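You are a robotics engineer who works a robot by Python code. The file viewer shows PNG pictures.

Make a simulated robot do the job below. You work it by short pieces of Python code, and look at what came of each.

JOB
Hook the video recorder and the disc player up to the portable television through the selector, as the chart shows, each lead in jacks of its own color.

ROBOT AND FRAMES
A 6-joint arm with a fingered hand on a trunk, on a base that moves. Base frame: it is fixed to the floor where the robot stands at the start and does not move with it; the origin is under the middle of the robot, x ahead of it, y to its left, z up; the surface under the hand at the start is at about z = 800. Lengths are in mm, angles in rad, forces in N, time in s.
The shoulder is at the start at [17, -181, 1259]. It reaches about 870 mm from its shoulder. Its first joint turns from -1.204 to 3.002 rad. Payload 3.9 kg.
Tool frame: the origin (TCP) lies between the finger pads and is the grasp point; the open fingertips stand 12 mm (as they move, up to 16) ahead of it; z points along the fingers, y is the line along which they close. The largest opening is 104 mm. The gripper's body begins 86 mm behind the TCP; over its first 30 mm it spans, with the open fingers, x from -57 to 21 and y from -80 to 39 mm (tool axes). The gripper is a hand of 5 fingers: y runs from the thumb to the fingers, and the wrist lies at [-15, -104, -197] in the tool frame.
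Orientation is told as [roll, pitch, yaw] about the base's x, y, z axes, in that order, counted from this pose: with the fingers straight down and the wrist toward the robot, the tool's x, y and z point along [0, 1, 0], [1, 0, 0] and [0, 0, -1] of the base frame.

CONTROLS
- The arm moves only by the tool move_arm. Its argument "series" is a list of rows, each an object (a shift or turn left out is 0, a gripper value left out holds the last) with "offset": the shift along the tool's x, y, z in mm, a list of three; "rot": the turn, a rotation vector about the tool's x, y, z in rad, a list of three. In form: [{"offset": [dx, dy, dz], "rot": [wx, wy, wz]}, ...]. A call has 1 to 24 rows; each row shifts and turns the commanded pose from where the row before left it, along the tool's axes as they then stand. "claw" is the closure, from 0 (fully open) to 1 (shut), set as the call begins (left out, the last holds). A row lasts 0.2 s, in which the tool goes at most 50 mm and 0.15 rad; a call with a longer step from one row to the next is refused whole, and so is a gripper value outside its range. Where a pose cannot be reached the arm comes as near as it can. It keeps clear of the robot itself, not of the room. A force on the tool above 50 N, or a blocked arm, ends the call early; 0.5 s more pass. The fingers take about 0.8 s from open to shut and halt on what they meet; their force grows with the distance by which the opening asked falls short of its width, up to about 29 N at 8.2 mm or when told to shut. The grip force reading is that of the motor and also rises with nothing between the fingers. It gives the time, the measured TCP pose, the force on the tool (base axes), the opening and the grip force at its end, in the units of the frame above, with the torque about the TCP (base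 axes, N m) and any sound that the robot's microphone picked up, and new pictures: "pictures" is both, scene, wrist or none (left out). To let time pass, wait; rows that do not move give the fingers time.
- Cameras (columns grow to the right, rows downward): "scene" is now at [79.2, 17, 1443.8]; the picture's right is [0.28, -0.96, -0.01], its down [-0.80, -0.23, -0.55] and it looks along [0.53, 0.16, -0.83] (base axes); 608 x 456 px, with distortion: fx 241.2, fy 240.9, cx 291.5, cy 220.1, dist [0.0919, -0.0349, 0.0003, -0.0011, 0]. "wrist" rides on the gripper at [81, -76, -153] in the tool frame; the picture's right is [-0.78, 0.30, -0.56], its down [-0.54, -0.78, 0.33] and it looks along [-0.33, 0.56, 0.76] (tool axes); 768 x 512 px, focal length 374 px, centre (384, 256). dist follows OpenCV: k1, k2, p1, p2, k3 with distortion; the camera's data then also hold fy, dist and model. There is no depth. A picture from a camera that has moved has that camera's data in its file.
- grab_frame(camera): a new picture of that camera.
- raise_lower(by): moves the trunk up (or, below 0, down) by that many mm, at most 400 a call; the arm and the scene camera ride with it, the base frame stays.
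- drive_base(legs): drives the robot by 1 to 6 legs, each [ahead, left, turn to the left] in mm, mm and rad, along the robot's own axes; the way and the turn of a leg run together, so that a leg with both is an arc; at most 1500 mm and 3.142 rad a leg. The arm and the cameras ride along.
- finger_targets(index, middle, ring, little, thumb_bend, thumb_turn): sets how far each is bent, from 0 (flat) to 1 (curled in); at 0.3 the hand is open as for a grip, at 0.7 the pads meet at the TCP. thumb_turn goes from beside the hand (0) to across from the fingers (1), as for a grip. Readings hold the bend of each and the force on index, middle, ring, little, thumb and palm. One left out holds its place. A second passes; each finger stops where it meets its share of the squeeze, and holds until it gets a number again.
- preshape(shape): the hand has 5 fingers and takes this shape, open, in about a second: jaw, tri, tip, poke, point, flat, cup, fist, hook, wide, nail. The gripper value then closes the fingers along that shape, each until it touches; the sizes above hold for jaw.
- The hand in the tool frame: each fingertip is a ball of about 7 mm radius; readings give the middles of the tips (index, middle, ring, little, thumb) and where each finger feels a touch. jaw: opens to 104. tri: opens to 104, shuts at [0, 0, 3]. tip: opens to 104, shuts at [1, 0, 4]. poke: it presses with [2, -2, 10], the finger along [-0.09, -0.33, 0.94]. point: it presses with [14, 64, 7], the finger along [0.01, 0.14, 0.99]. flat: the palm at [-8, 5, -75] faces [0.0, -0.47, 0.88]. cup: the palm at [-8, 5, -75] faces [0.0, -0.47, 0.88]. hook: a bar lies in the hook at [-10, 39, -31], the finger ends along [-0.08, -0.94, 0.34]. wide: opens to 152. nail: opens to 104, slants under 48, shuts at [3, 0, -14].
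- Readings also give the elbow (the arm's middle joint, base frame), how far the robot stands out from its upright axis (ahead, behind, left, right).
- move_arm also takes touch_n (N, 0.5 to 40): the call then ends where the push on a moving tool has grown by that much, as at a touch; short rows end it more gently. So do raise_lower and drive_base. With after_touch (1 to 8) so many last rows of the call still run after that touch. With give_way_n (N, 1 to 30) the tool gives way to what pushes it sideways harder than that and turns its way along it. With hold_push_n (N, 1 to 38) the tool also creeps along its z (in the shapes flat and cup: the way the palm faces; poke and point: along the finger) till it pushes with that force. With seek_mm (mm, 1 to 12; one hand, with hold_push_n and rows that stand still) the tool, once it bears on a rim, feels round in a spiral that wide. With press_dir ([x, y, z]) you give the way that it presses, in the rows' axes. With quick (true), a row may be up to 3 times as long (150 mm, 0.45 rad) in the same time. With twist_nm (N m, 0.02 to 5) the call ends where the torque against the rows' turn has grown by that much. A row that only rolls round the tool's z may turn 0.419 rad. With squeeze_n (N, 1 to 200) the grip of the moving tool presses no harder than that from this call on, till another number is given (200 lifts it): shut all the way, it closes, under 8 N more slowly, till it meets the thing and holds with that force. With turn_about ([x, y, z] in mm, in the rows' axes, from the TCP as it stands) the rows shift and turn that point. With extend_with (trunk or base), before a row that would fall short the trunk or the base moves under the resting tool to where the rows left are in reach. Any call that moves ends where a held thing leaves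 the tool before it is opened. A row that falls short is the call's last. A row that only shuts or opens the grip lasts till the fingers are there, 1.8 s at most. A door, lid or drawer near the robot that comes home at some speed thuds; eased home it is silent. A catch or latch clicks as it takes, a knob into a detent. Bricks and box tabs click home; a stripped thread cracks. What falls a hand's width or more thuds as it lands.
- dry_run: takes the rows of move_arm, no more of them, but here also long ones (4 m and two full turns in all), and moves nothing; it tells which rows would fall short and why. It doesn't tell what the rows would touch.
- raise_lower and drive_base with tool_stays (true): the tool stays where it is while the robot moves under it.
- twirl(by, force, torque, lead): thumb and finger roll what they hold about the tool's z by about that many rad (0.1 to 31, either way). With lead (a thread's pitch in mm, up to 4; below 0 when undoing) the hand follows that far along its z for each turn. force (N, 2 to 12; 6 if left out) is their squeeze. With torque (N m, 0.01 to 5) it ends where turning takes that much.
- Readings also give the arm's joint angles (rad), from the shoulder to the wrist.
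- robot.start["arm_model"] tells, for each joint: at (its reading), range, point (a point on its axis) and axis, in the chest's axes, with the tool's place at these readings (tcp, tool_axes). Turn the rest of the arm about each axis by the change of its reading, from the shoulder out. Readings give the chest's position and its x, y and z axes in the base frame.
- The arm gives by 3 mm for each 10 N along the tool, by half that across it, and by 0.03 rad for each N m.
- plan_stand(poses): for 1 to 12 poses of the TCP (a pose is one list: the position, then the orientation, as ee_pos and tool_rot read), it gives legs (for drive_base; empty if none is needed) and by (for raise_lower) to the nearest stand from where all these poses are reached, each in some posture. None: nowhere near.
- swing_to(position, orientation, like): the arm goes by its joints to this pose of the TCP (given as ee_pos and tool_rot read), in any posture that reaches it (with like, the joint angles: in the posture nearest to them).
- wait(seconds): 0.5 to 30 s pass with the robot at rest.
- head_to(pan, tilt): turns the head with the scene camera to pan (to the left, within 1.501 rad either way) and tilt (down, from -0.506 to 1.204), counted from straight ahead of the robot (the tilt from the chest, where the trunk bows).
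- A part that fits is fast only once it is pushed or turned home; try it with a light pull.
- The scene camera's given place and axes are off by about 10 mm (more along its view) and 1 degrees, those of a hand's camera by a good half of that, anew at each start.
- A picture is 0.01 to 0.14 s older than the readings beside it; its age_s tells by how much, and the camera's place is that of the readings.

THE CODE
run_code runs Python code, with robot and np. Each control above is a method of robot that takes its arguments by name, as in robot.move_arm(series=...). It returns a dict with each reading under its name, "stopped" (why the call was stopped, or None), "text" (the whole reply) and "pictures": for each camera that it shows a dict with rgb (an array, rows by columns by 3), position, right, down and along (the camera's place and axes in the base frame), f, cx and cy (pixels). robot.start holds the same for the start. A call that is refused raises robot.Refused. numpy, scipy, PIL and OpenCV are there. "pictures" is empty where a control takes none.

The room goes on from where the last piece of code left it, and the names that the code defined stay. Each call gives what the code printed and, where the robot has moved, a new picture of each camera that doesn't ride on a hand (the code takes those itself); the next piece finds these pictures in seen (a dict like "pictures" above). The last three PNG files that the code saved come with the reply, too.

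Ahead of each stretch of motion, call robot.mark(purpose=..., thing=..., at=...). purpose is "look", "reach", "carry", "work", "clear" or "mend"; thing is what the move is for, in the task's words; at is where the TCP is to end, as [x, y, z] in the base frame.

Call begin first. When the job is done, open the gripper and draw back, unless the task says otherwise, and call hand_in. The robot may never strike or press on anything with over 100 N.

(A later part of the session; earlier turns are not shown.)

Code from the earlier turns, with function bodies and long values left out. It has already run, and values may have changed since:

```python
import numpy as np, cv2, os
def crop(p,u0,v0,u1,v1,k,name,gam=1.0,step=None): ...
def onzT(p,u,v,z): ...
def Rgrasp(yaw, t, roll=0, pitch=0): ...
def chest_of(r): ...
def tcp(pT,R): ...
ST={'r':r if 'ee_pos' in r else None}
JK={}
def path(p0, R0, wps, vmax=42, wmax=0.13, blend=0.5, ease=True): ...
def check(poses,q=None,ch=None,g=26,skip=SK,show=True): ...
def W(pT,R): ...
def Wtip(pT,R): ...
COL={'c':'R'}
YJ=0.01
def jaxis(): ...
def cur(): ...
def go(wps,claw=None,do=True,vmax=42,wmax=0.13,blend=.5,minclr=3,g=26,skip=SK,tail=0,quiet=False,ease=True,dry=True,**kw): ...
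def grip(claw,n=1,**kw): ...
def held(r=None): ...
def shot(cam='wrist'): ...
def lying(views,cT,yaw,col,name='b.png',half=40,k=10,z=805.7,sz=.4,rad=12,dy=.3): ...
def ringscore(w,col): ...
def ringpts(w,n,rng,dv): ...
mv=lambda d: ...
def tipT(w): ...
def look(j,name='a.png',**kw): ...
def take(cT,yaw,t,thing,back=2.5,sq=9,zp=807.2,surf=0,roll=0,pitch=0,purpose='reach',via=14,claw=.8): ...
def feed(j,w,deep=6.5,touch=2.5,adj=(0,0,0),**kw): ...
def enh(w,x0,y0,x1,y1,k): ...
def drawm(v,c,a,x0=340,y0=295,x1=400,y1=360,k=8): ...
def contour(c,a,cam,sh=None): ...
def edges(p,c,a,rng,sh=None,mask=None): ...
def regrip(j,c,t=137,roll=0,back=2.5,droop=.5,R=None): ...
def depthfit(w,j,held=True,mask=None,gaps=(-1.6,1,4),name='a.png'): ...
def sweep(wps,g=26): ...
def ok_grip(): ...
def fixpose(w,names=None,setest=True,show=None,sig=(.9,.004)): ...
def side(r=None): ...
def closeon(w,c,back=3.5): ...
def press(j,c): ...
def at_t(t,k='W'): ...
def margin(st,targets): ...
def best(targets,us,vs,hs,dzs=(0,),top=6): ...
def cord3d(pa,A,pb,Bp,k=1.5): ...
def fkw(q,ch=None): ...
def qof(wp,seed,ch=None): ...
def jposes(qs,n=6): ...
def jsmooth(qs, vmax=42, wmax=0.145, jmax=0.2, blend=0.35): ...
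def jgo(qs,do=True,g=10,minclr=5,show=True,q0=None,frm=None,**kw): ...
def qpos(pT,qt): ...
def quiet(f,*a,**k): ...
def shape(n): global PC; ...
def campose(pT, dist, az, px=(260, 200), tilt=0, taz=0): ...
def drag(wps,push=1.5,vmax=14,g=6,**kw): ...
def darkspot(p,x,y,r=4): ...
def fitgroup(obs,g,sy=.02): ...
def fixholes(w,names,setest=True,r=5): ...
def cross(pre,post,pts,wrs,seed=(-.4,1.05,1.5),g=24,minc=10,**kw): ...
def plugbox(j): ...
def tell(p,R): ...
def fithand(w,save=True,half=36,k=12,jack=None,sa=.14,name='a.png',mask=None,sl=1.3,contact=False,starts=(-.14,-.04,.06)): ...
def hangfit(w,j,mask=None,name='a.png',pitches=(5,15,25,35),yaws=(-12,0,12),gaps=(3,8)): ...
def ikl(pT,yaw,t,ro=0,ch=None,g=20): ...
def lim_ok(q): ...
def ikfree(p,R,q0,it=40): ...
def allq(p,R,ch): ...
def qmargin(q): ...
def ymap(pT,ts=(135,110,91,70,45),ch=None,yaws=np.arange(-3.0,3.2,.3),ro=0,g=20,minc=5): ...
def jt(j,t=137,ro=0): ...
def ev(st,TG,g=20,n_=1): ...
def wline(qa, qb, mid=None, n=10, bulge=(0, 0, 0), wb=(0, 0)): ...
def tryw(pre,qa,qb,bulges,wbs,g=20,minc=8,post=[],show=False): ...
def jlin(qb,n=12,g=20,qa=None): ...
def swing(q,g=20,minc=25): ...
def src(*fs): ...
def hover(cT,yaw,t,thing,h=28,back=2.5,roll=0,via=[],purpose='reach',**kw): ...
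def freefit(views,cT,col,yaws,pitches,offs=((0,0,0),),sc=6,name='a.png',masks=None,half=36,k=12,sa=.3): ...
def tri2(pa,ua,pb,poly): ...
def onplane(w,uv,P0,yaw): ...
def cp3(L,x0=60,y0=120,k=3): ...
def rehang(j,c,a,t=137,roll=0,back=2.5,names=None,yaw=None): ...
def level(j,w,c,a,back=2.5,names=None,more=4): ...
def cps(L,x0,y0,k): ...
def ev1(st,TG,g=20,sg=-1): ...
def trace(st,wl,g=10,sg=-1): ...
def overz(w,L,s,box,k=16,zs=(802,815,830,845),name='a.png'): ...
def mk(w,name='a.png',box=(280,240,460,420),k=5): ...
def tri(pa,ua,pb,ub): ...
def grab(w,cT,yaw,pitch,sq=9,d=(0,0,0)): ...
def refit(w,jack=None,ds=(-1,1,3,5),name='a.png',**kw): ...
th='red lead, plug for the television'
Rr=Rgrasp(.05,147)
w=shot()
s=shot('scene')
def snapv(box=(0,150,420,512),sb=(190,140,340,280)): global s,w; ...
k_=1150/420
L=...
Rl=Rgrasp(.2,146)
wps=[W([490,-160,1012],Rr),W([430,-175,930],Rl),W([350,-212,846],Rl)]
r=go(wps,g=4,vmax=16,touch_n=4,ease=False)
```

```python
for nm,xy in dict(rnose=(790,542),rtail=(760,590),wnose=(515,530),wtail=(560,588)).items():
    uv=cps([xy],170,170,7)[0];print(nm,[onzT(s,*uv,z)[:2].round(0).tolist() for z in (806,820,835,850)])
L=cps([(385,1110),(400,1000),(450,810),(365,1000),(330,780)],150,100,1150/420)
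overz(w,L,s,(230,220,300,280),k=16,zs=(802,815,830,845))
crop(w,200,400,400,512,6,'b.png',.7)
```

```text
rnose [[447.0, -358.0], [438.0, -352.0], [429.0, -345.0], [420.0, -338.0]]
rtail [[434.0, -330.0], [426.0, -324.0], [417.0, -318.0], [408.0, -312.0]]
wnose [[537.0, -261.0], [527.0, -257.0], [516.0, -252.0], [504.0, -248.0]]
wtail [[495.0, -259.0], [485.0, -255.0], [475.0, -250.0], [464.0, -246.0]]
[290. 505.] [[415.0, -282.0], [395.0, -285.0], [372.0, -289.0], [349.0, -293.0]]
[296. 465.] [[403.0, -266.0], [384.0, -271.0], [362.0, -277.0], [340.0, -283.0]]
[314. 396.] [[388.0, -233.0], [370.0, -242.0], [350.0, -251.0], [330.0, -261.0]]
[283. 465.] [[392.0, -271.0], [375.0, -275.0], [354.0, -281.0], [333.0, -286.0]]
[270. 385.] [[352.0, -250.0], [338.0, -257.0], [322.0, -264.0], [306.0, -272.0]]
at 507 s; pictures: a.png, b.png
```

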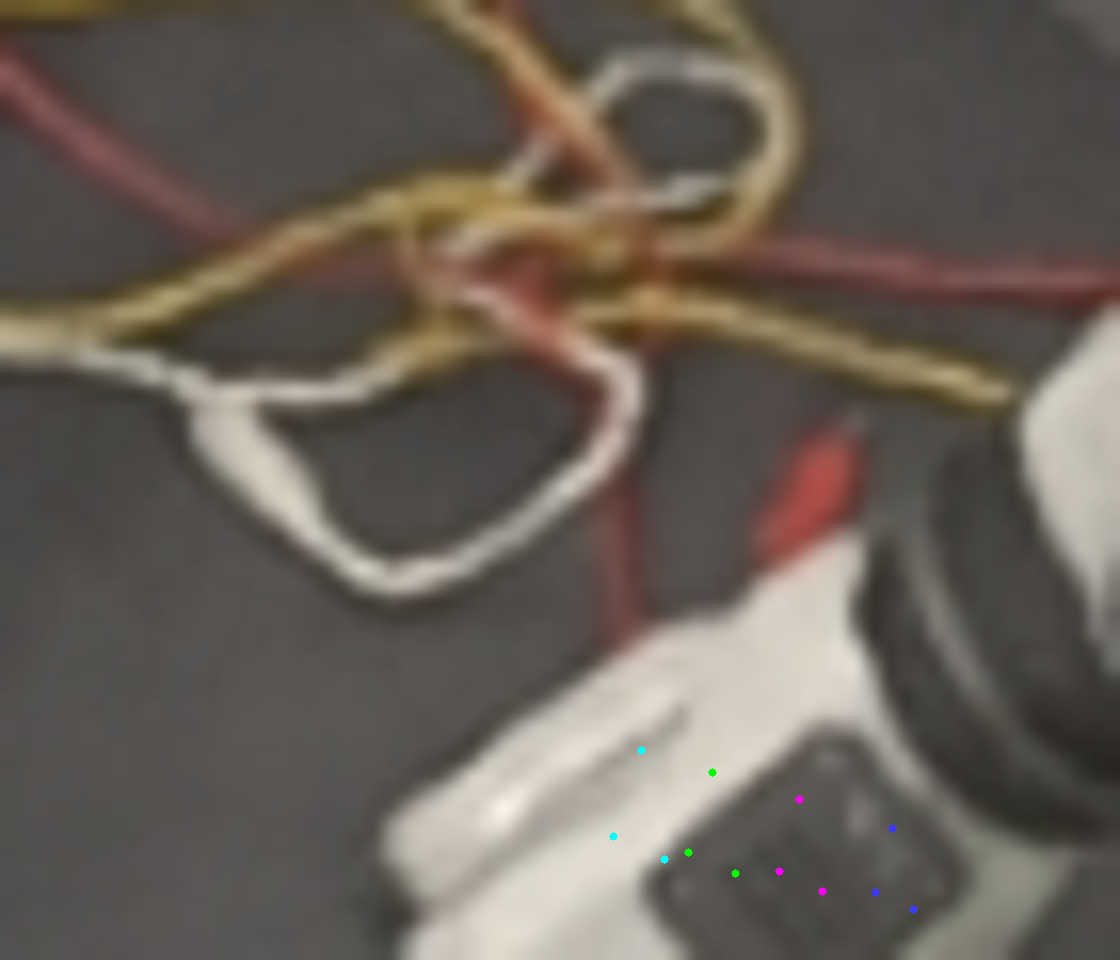

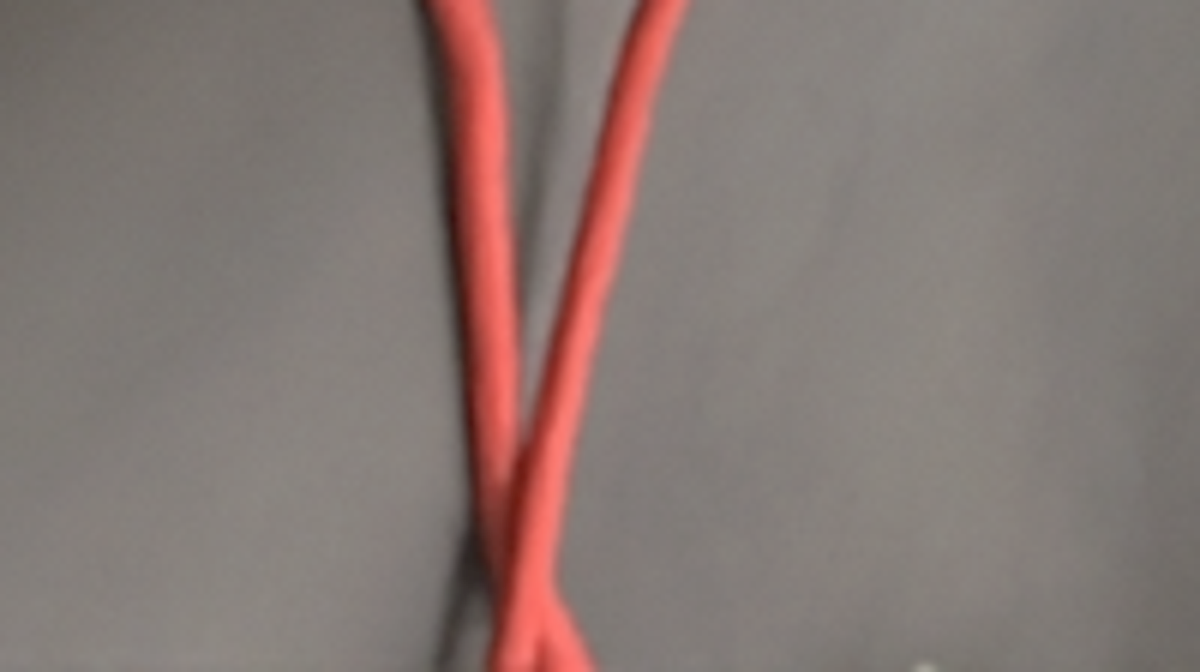

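```python
ch=chest_of(ST['r']);q0=np.array(ST['r']['joint angles'])
for yw in (-1.2,-1.0,-.8,-.6):
    p0,R0=cur();ps=path(p0,R0,[W([400,-270,880],Rgrasp(yw/2,142)),W([438,-342,845],Rgrasp(yw,137)),W([438,-342,807],Rgrasp(yw,137))]);print(yw,end=' ');e,c,q=check(ps,g=20)
    ps=path(*ps[-1],[W([450,-320,880],Rgrasp(yw*.7,137)),W([580,-285,960],Rgrasp(0,139)),W([660,-279,957],Rgrasp(0,139))]);check(ps,q=q,g=12)
```

```text
-1.2 rows 14 ik err 0.0 jump 0.14 q end [-0.06  0.04  0.    1.8  -0.35 -0.85 -0.51] [(43.0, 'cam', 'table', 13), (110.0, 'hub', 'rec', 13), (128.0, 'curl', 'disc', 12), (134.0, 'curl', 'chart', 0)]
rows 13 ik err 0.0 jump 0.23 q end [ 0.85  0.29  0.    1.15  0.96 -1.41 -1.86] [(30.0, 'curl', 'p_tvY', 12), (35.0, 'curl', 'tv', 12), (55.0, 'cam', 'table', 0), (65.0, 'idx', 'shelf', 12)]
-1.0 rows 12 ik err 0.0 jump 0.14 q end [-0.11  0.14  0.    1.88 -0.07 -0.82 -0.73] [(45.0, 'cam', 'table', 11), (127.0, 'curl', 'disc', 10), (130.0, 'curl', 'rec', 0), (134.0, 'curl', 'chart', 0)]
rows 11 ik err 0.0 jump 0.23 q end [ 0.85  0.29  0.    1.15  0.96 -1.41 -1.86] [(30.0, 'curl', 'p_tvY', 10), (35.0, 'curl', 'tv', 10), (61.0, 'palm', 'table', 0), (65.0, 'idx', 'shelf', 10)]
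-0.8 rows 11 ik err 0.0 jump 0.13 q end [-0.14  0.27  0.    1.92  0.22 -0.8  -0.93] [(45.0, 'palm', 'table', 10), (123.0, 'thb', 'disc', 9), (130.0, 'curl', 'rec', 0), (135.0, 'curl', 'chart', 0)]
rows 10 ik err 0.0 jump 0.22 q end [ 0.85  0.29  0.    1.15  0.96 -1.41 -1.86] [(30.0, 'curl', 'p_tvY', 9), (35.0, 'curl', 'tv', 9), (64.0, 'palm', 'table', 0), (65.0, 'idx', 'shelf', 9)]
-0.6 rows 9 ik err 0.0 jump 0.12 q end [-0.17  0.42  0.    1.94  0.53 -0.77 -1.14] [(45.0, 'palm', 'table', 8), (112.0, 'flange', 'disc', 8), (132.0, 'curl', 'rec', 0), (135.0, 'curl', 'chart', 0)]
rows 9 ik err 0.0 jump 0.22 q end [ 0.85  0.29  0.    1.15  0.96 -1.41 -1.86] [(30.0, 'curl', 'p_tvY', 8), (35.0, 'curl', 'tv', 8), (65.0, 'idx', 'shelf', 8), (65.0, 'palm', 'table', 0)]
at 507 s; pictures: none, as the robot has not moved
```

```python
robot.mark(purpose='clear',thing=th+', cord',at=tcp(np.array([365,-225,885.]),Rl).tolist())
grip(.78,n=1)
go([W([352,-211,875],Rl),W([400,-275,880],Rgrasp(-.55,142))],claw=.8,g=20)
snapv((150,100,570,512),(170,170,320,310))
```

```text
t 507.5 | pinch [ 351.9 -211.4  845.1] F [-0.2 -1.1  0.5] gap 23.5 grip 0.1 ff [0.0, 0.1, 0.1, 0.0, 0.0, 0.0] q [-0.18  0.55  2.22  1.16 -1.31 -1.62]
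rows 8 ik err 0.0 jump 0.14 q end [-0.19  0.34  0.    2.28  0.46 -1.13 -1.02] [(113.0, 'palm', 'table', 0), (126.0, 'curl', 'rec', 0), (133.0, 'curl', 'chart', 0)]
t 509.6 | pinch [ 398.  -275.3  879.8] F [-0.8 -0.5  0.4] gap 21.1 grip 0.1 ff [0.1, 0.0, 0.0, 0.0, 0.1, 0.0] q [-0.19  0.32  2.29  0.45 -1.14 -1.02]
at 510 s; pictures: scene, a.png, b.png
```

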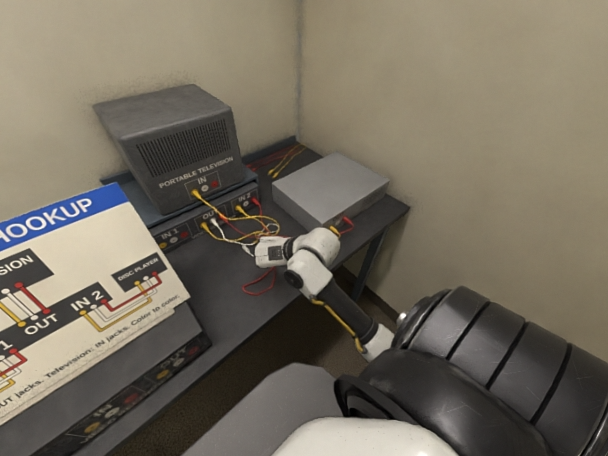

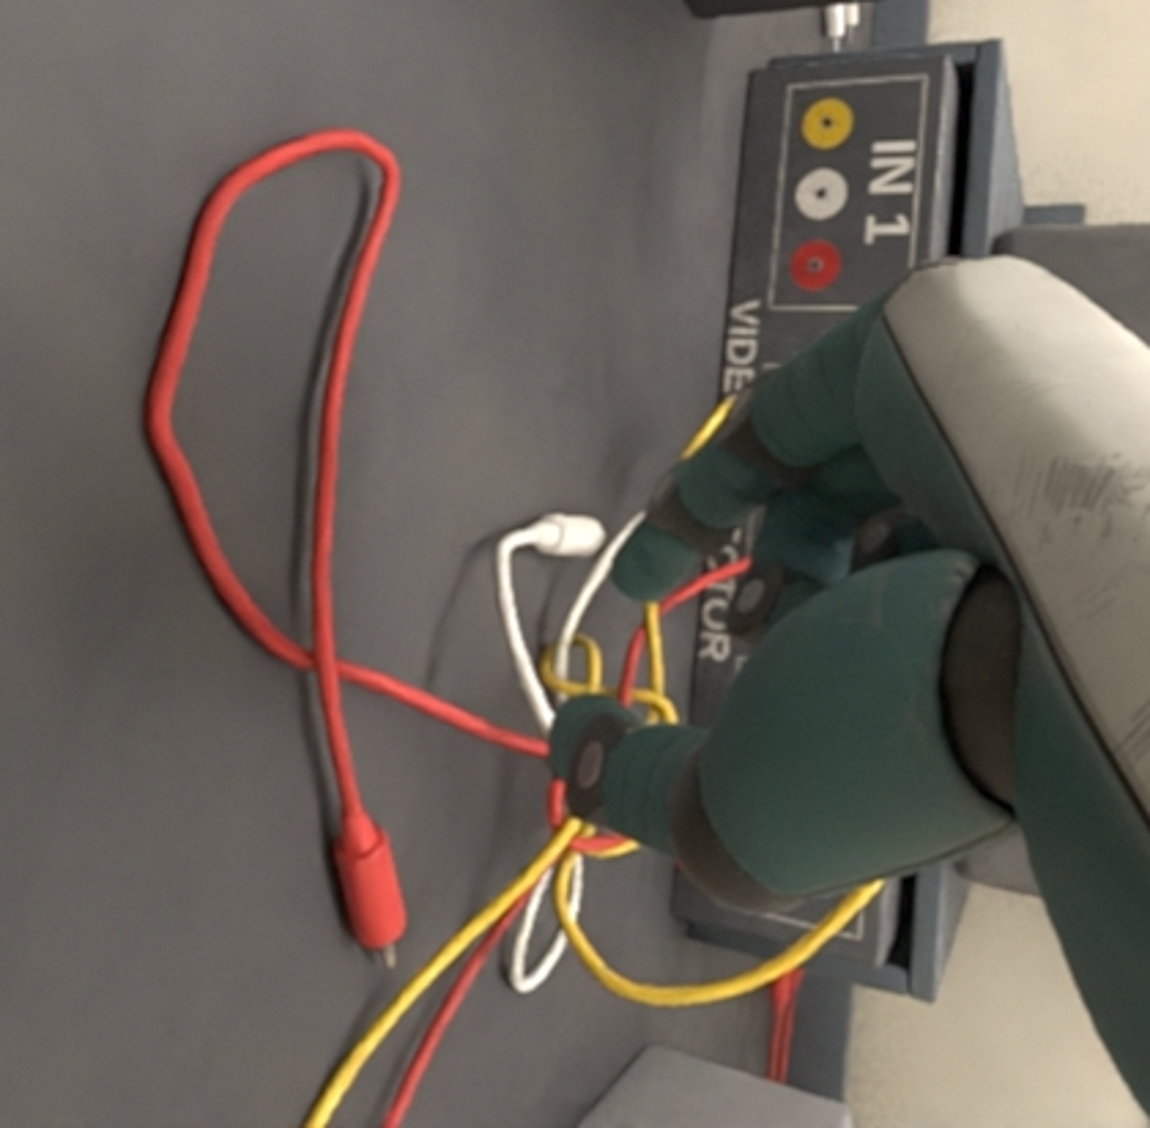

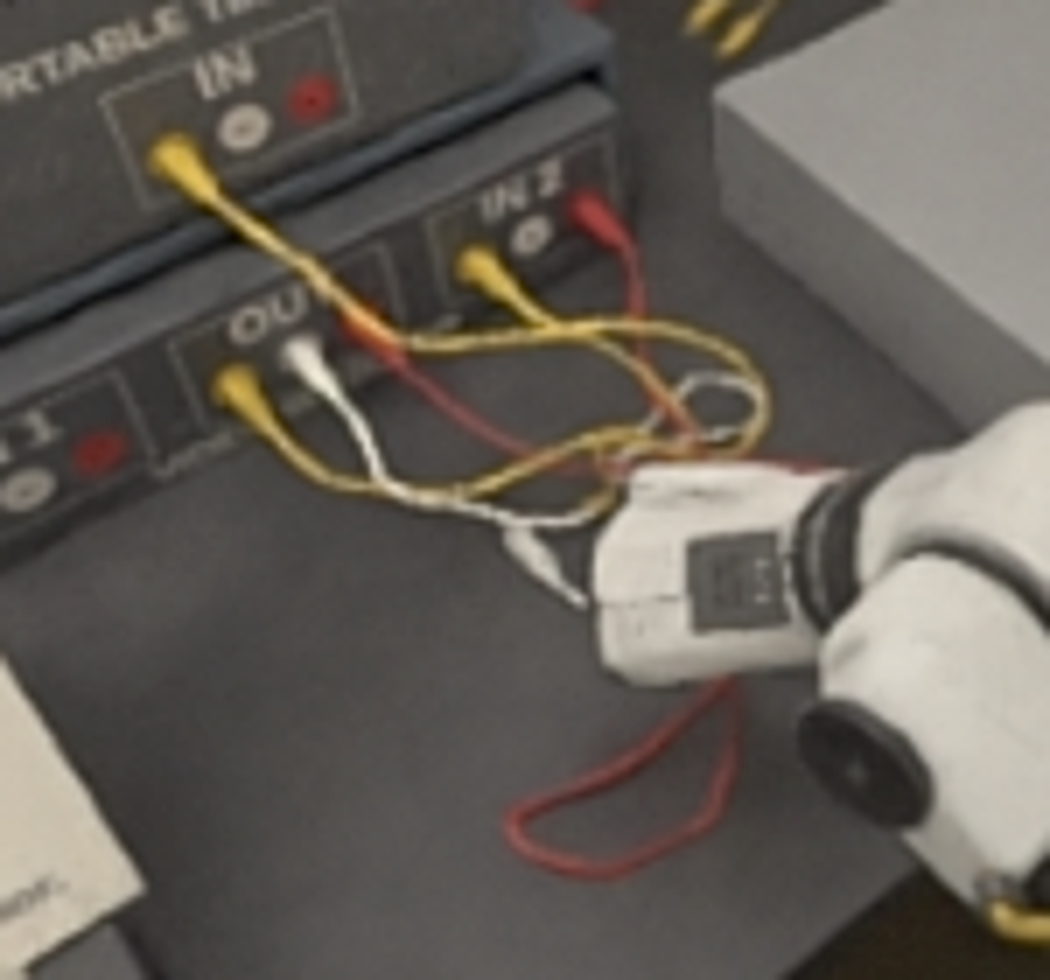

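```python
k_=1150/420
a_,b_=[onzT(w,*uv,806) for uv in cps([(360,850),(380,935)],150,100,k_)];c=(a_+b_)/2;yaw=np.arctan2(*(b_-a_)[1::-1]);print(c,yaw)
c,yaw=lying([w],c,yaw,'R')
hover(c,yaw,138,th)
w=shot();c,yaw=lying([w],c,yaw,'R');crop(w,150,100,570,512,2.7,'a.png',.8)
```

```text
[ 435.299 -348.799  806.   ] -1.07584683064616
lying [ 434.5 -346.9  806.3] yaw -1.002 pitch -0.058 n [52]
rows 6 ik err 0.0 jump 0.11 q end [-0.11  0.18  0.    1.97 -0.03 -0.92 -0.72] [(75.0, 'palm', 'table', 5), (124.0, 'curl', 'disc', 5), (159.0, 'hub', 'rec', 5), (166.0, 'idx', 'chart', 0)]
t 511.9 | pinch [ 434.1 -345.   836.2] F [0.5 0.1 0.2] gap 21.1 grip 0.0 ff [0.0, 0.0, 0.0, 0.0, 0.0, 0.1] q [-0.11  0.17  1.99 -0.04 -0.93 -0.73]
lying [ 435.6 -349.   806.1] yaw -1.034 pitch -0.038 n [51]
at 512 s; pictures: scene, b.png, a.png
```

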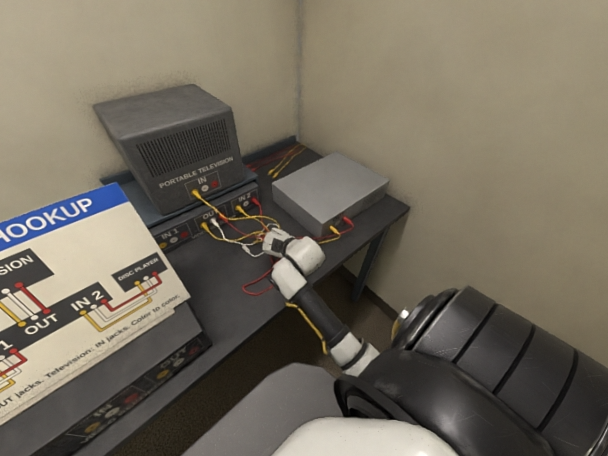

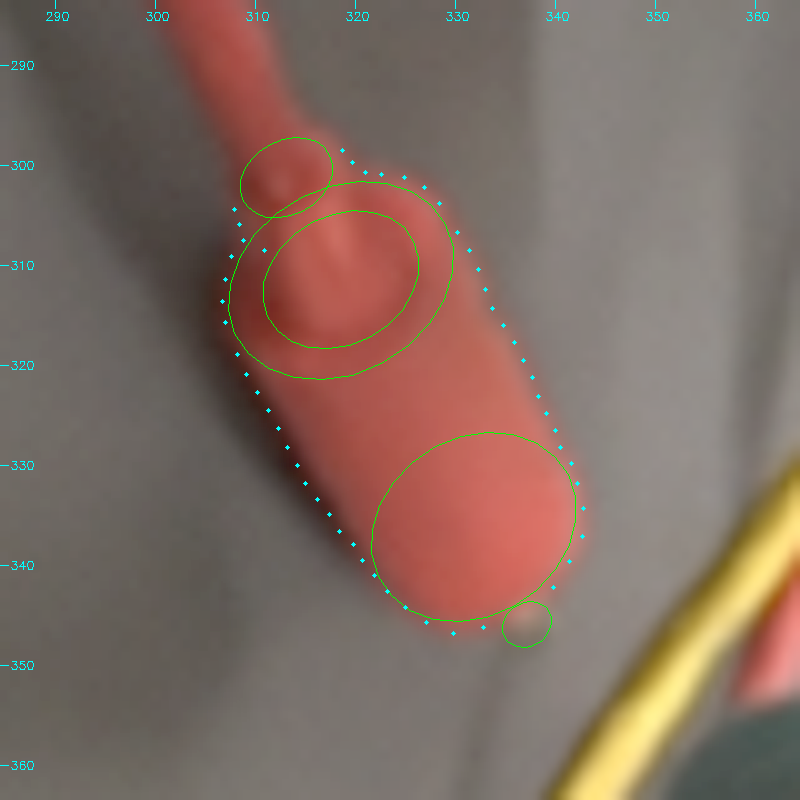

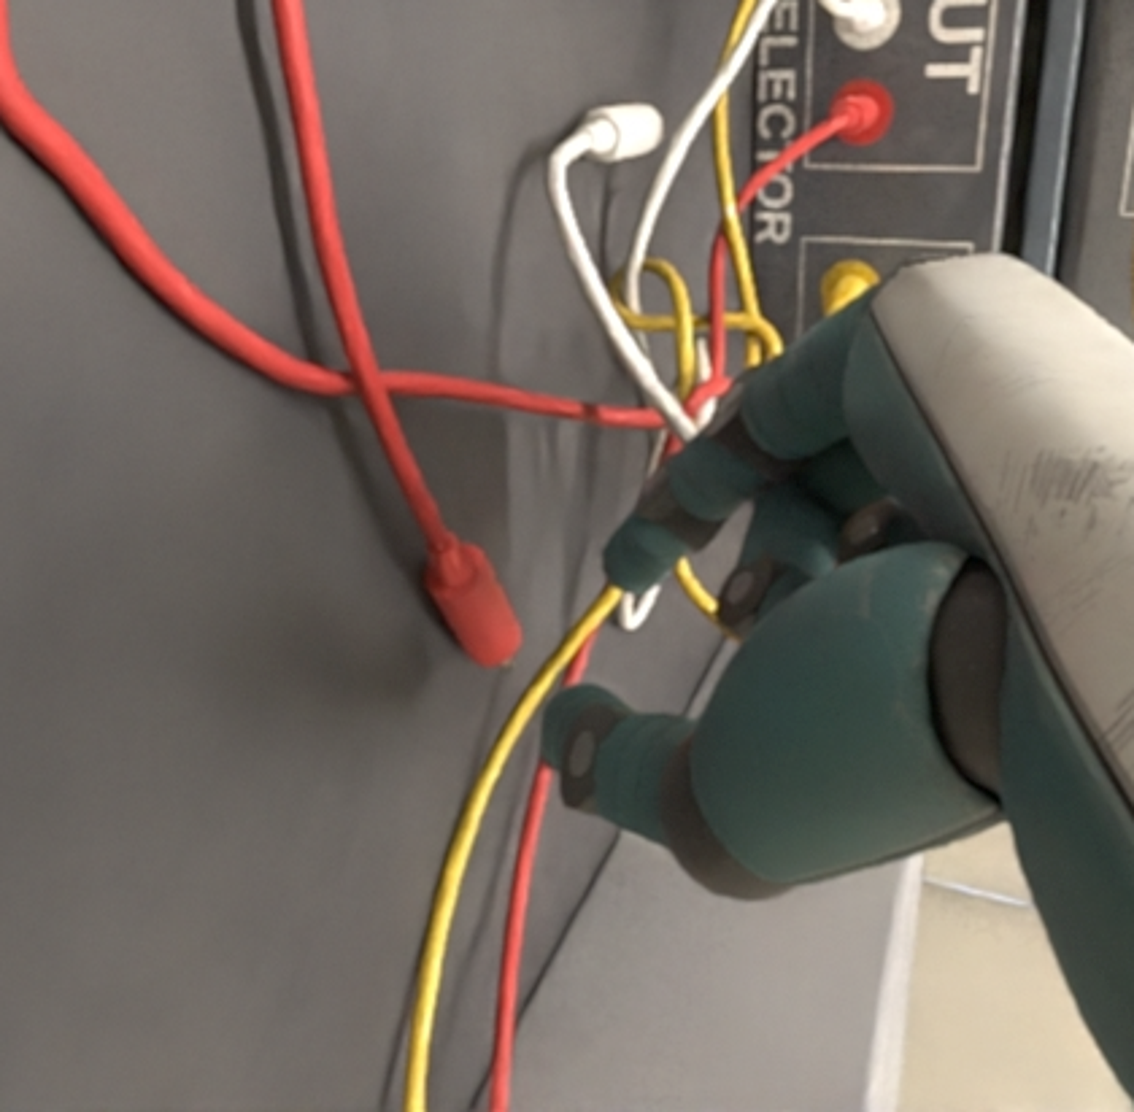

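```python
take(c,yaw,137,th)
assert held()
j='tvR';Rj=Rgrasp(YJ,139)
robot.mark(purpose='carry',thing=th,at=Wtip(JK[j]-16*jaxis(),Rj)[0].tolist())
go([W([428,-332,825],Rgrasp(yaw,137)),W([425,-300,885],Rgrasp(-.6,138))],g=12,vmax=25)
print(held());w=shot();COL.update(c='R',ring=False);fithand(w,sl=2,name='b.png');crop(w,100,50,560,512,2.4,'a.png',.8)
```

```text
t 513.0 | pinch [ 433.5 -347.4  808.9] F [-1.   0.6  1.1] gap 21.1 grip 0.1 ff [0.2, 0.0, 0.0, 0.1, 0.5, 0.0] q [-0.11  0.13  1.89 -0.12 -0.83 -0.69]
   >> touch: [-, -, -, -, [2.7, -21.4, 11.4]]
t 514.1 | pinch [ 433.6 -346.8  810.3] F [1.  0.9 3.6] gap 4.4 grip 9.4 ff [10.9, 0.0, 0.0, 0.0, 8.0, 0.1] q [-0.11  0.13  1.89 -0.13 -0.83 -0.69]
   >> touch: [[2.8, 8.0, 7.2], -, -, -, [0.1, -5.5, 3.9]]
hand [ 0.5 -0.6  8.2] [-0.73  0.    0.68] (3.5, 2.5)
rows 6 ik err 0.0 jump 0.16 q end [-0.15  0.36  0.    2.2   0.42 -1.05 -1.01] [(54.0, 'palm', 'table', 0), (129.0, 'curl', 'disc', 0), (138.0, 'hub', 'rec', 0), (178.0, 'idx', 'chart', 5)]
t 516.0 | pinch [ 423.7 -301.4  884.1] F [ 0.7 -0.7  0.3] gap 1.1 grip 4.4 ff [5.4, 0.0, 0.0, 0.0, 5.6, 0.0] q [-0.15  0.34  2.22  0.4  -1.08 -1.01]
   >> touch: [[1.2, 6.2, 5.0], -, -, -, [0.6, -5.9, 5.5]]
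True
   starts [(np.float64(26.0), [22.7, -17.2, -3.5]), (np.float64(25.9), [22.8, -17.3, -3.6]), (np.float64(25.9), [22.7, -17.2, -3.5])]
in hand c [ 0.1 -0.4  8.8] a [-0.746 -0.033  0.665] out,ahead (3.6, 3.1) | yaw,pitch [-36.5   0.2] n [14, 4, 2, 6, 0]
at 516 s; pictures: scene, b.png, a.png
```

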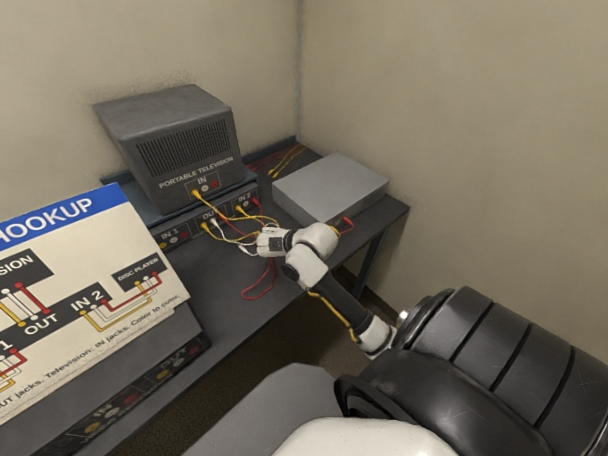

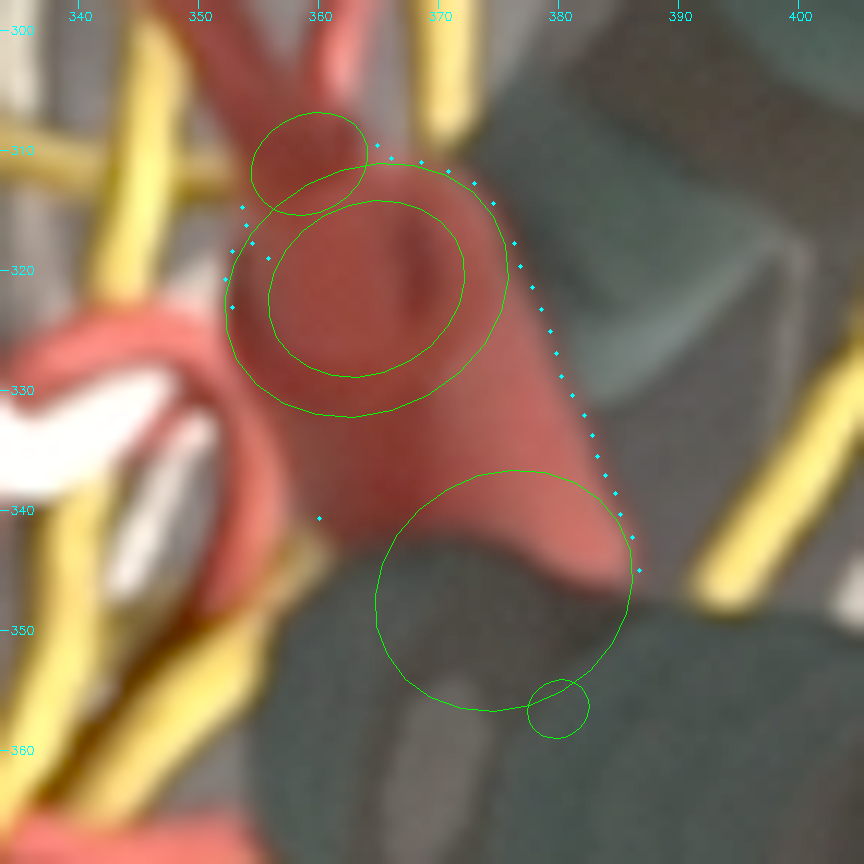

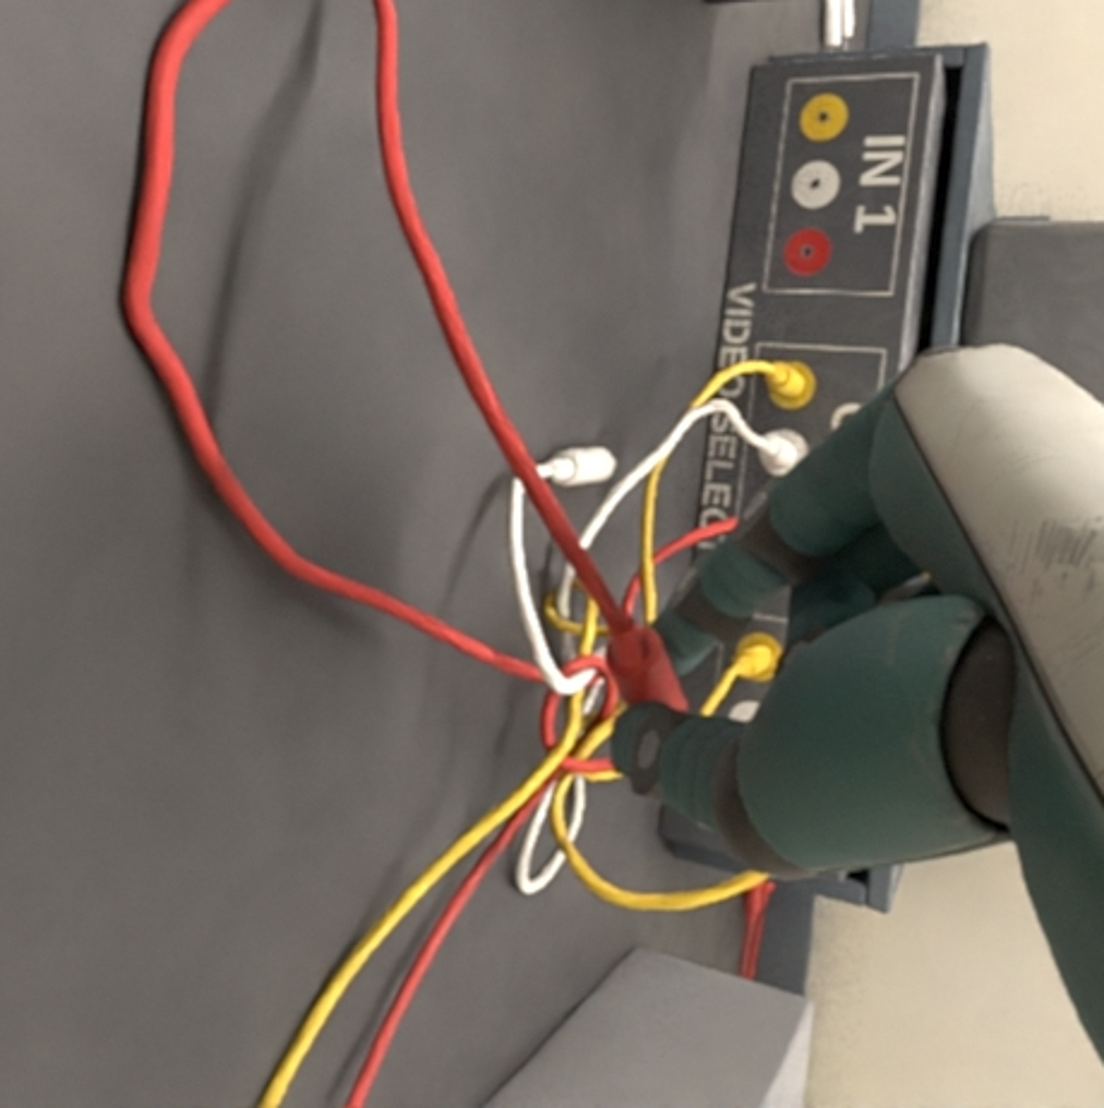

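```python
go([W([480,-285,960],Rgrasp(-.2,139)),W([590,-280,972],Rj),Wtip(JK[j]-16*jaxis(),Rj)],g=12,vmax=30,touch_n=None) if False else go([W([480,-285,960],Rgrasp(-.2,139)),W([590,-280,972],Rj),Wtip(JK[j]-16*jaxis(),Rj)],g=12,vmax=30)
print(held());w=look(j,sl=2);crop(w,100,50,560,512,2.4,'b.png',.8)
```

```text
rows 11 ik err 0.0 jump 0.18 q end [ 0.85  0.29  0.    1.15  0.97 -1.42 -1.86] [(33.0, 'curl', 'p_tvY', 10), (36.0, 'curl', 'tv', 10), (68.0, 'idx', 'shelf', 10), (89.0, 'idx', 'sel', 8)]
t 519.6 | pinch [ 660.6 -276.5  962.4] F [-0.2 -0.5  0.8] gap 2.2 grip 3.3 ff [5.2, 0.1, 0.1, 0.0, 5.0, 0.0] q [ 0.84  0.28  1.18  0.95 -1.43 -1.84]
   >> touch: [[1.7, 5.6, 5.3], -, -, -, [0.9, -6.2, 6.5]]
True
fixpose {'i1Y': 28, 'i1W': 28, 'i1R': 19, 'oY': 12, 'oW': 22, 'oR': 19, 'i2Y': 18, 'i2W': 28, 'i2R': 5, 'tvW': 14} med 0.51 tcp shift [-0.1  1.  -0.7] vs est [-0.1  1.1 -0.6]
   starts [(np.float64(39.4), [-15.7, 2.7, 1.4]), (np.float64(38.4), [-15.8, 2.8, 1.4]), (np.float64(39.2), [-15.8, 2.7, 1.4])]
in hand c [ 1.1 -0.2  9.1] a [-0.788 -0.031  0.615] out,ahead (4.7, 2.3) | yaw,pitch [-1.2  3.1] n [22, 5, 2, 8, 6] ('tip-jack', array([-15.7,   2.7,   1.4]))
at 520 s; pictures: scene, a.png, b.png
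```

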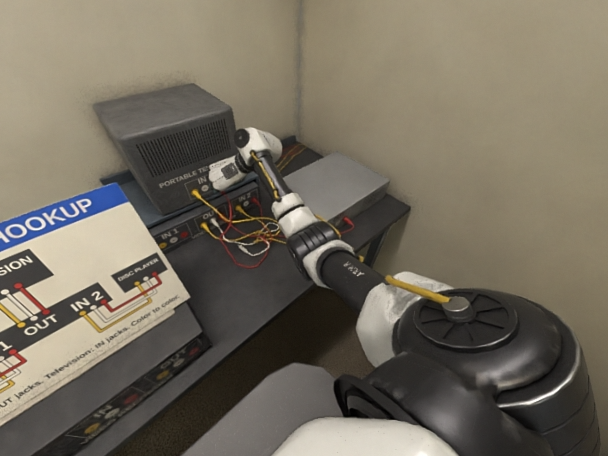

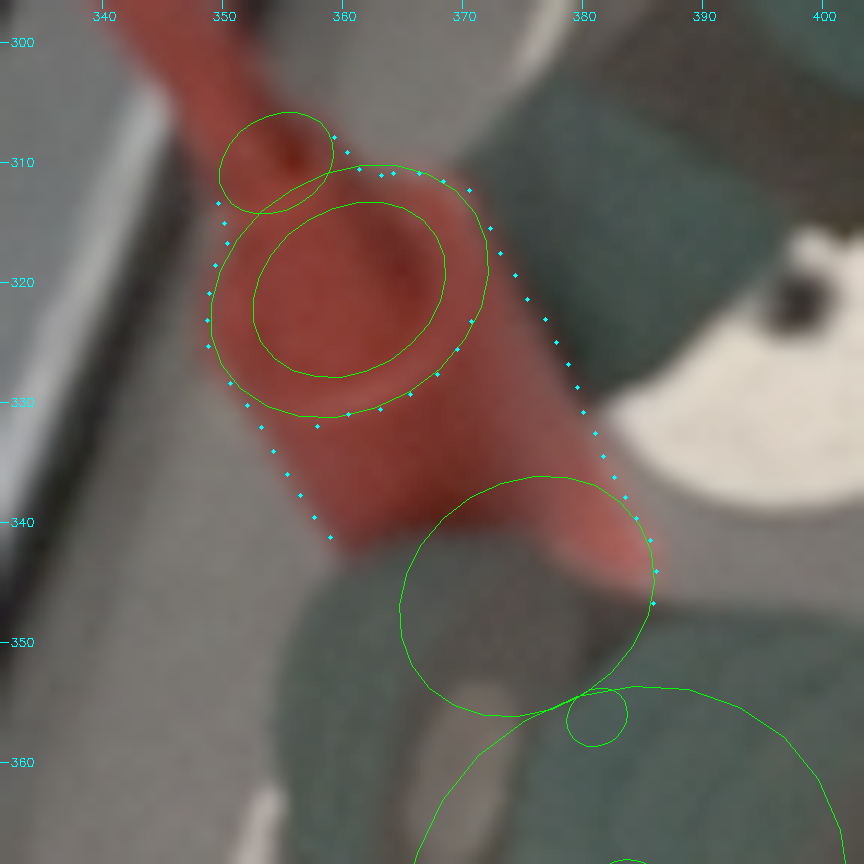

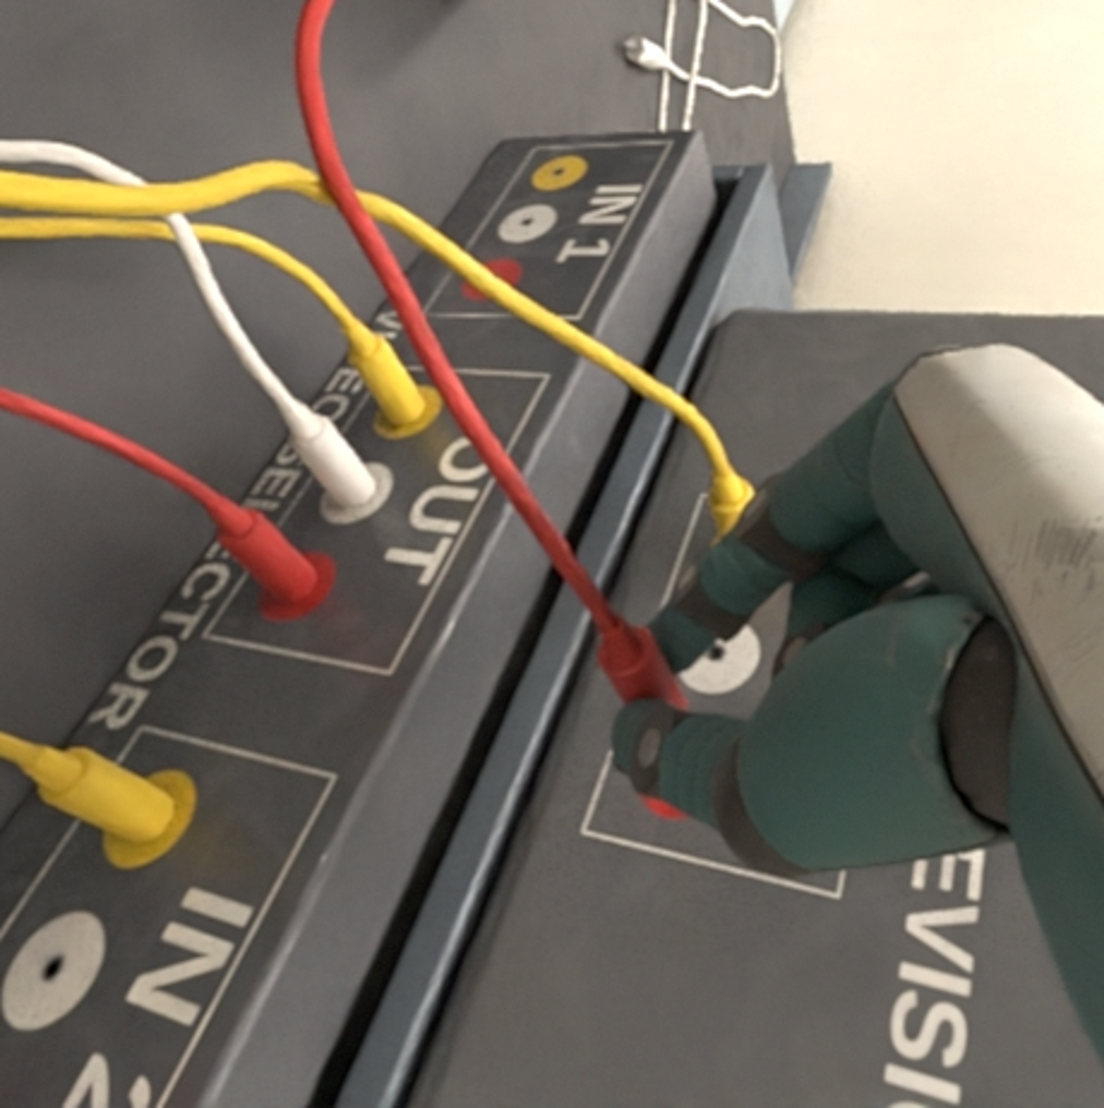

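```python
robot.mark(purpose='work',thing=th+', into the red jack',at=Wtip(JK[j]+9*jaxis(),Rj)[0].tolist())
r=feed(j,w,adj=(0,.5,-.3),deep=9,touch=3)
w=shot();fixpose(w);print(held());c,a=depthfit(w,j,held=held(),gaps=(3,6,9,13))
```

```text
t 522.2 | pinch [ 682.5 -279.   962. ] F [-2.3  0.5  0.4] gap 2.0 grip 5.7 ff [7.2, 0.0, 0.0, 0.0, 5.8, 0.0] q [ 0.95  0.26  0.99  0.94 -1.39 -1.92]
   >> touch: [[0.6, 5.9, 5.9], -, -, -, [1.3, -5.8, 4.2]]
   >> stopped in row 9: the force on the tool changed by as much as was asked; the commanded pose now lies on the row's line, as far along as the tool got
fixpose {'i1Y': 28, 'i1W': 24, 'i1R': 15, 'oY': 18, 'oW': 22, 'oR': 18, 'i2Y': 17, 'i2W': 28, 'i2R': 9, 'tvY': 5, 'tvR': 3} med 0.53 tcp shift [-1.4  0.2 -0.2] vs est [-1.4  0.2 -0.2]
True
tvR gap 7.3 yaw,pitch [-1.1  0.4] centre [ 682.8 -278.4  957.2] pinch [ 681.1 -278.7  961.8] out,ahead (4.6, 1.6) y 0.3 n 41 rear px [361.9 319.1]
at 522 s; pictures: scene, a.png
```

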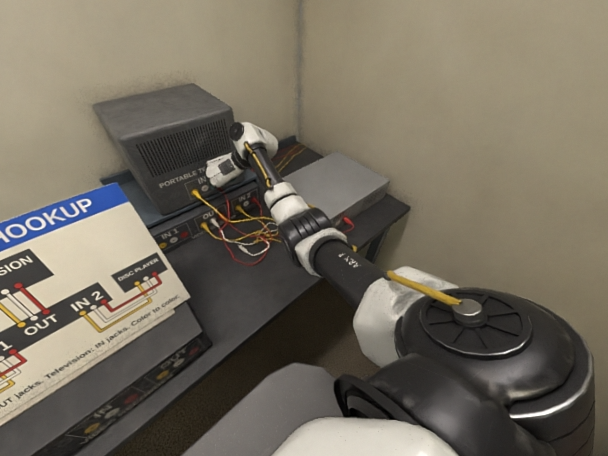

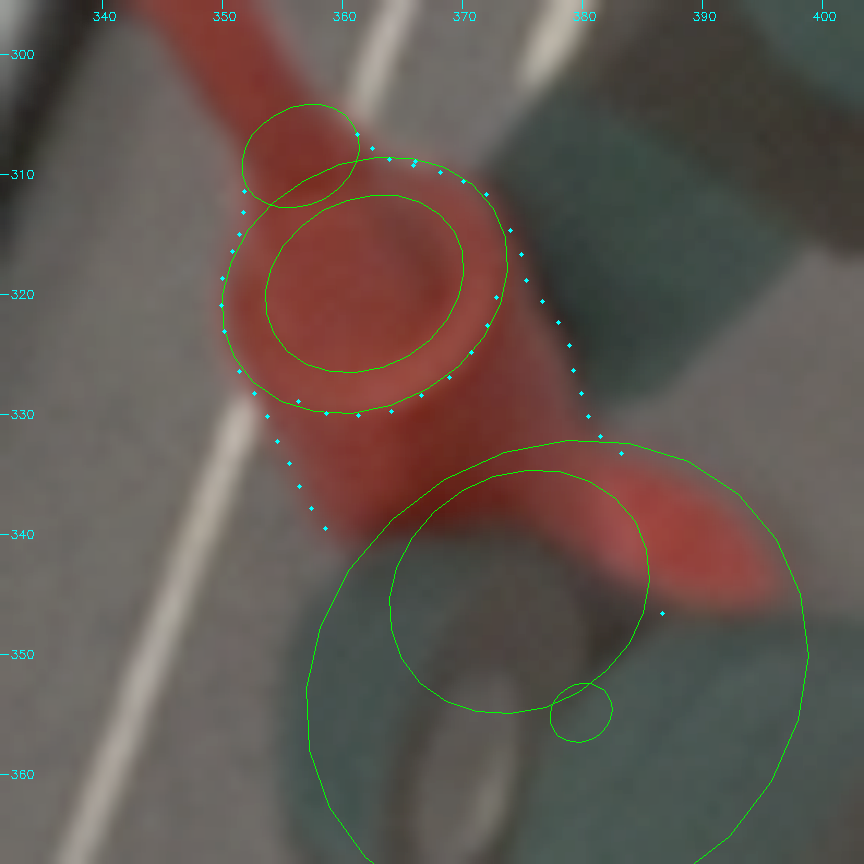

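```python
w,c,a=rehang(j,c,a,t=139,back=3.5)
```

```text
t 523.9 | pinch [ 680.8 -279.   956.4] F [-0.8  0.6  0. ] gap 22.4 grip 0.0 ff [0.0, 0.0, 0.1, 0.0, 0.0, 0.0] q [ 0.93  0.26  1.    0.94 -1.39 -1.92]
fixpose {'i1Y': 28, 'i1W': 22, 'i1R': 16, 'oY': 12, 'oW': 22, 'oR': 20, 'i2Y': 18, 'i2W': 28, 'i2R': 8, 'tvW': 10, 'tvR': 7} med 0.72 tcp shift [-0.8  1.9 -0. ] vs est [ 0.3  1.4 -0.4]
53.6 gap 8.7 yaw,pitch [-1.1  5.7] [ 681.5 -278.6  954.6]
52.7 gap 8.5 yaw,pitch [-1.2  5.8] [ 681.7 -278.6  954.6]
51.7 gap 8.2 yaw,pitch [-1.3  5.9] [ 682.  -278.4  954.5]
49.5 gap 8.5 yaw,pitch [-1.2  5.6] [ 681.8 -278.5  954.5]
at 524 s; pictures: scene, a.png
```

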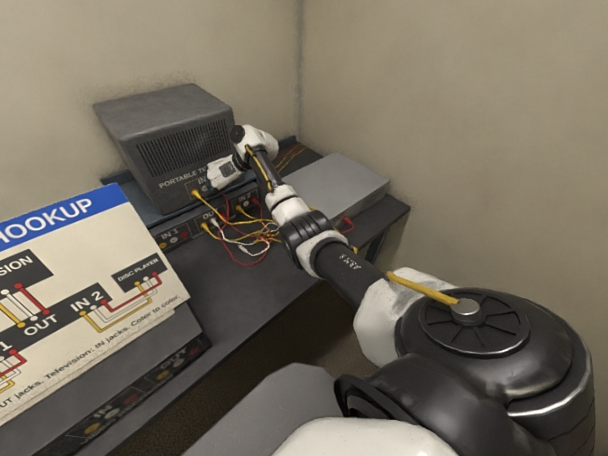

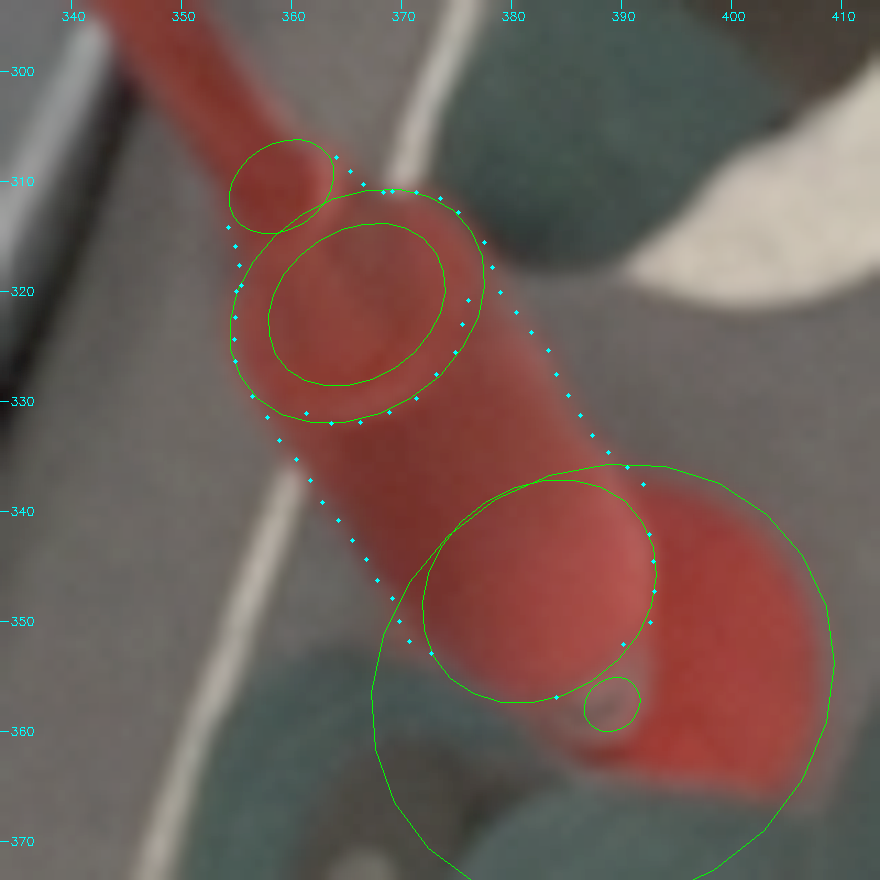

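```python
w,c,a=level(j,w,c,a,back=4.5)
```

```text
t 524.5 | pinch [ 678.2 -279.7  954.5] F [-0.3  0.3  0.1] gap 22.4 grip 0.1 ff [0.1, 0.0, 0.0, 0.0, 0.0, 0.0] q [ 0.92  0.27  1.02  0.94 -1.39 -1.92]
t 526.2 | pinch [ 678.1 -279.4  954.1] F [-0.2  0.3 -1.3] gap 8.5 grip 9.1 ff [8.4, 0.1, 0.0, 0.0, 7.7, 0.1] q [ 0.92  0.27  1.02  0.94 -1.39 -1.92]
   >> touch: [[0.2, 5.3, 4.3], -, -, -, [-0.5, -6.5, 2.8]]
t 527.8 | pinch [ 680.4 -278.8  955. ] F [ 2.1 -0.1 -0.3] gap 8.5 grip 9.4 ff [7.8, 0.0, 0.1, 0.0, 7.4, 0.0] q [ 0.93  0.27  1.01  0.94 -1.39 -1.92]
   >> touch: [[0.0, 5.2, 3.7], -, -, -, [0.1, -7.1, 2.2]]
   >> stopped in row 4: the force on the tool changed by as much as was asked; the commanded pose now lies on the row's line, as far along as the tool got
fixpose {'i1Y': 28, 'i1W': 28, 'i1R': 15, 'oY': 11, 'oW': 22, 'oR': 19, 'i2Y': 18, 'i2W': 28, 'i2R': 9, 'tvW': 10, 'tvR': 5} med 0.5 tcp shift [-0.4  0.9  1. ] vs est [-0.4  0.9  1. ]
tvR gap 2.6 yaw,pitch [-0.6  6.8] centre [ 687.6 -278.8  955. ] pinch [ 680.  -278.   955.9] out,ahead (1.9, 7.5) y -0.9 n 31 rear px [370.5 327.7]
at 528 s; pictures: scene, a.png
```

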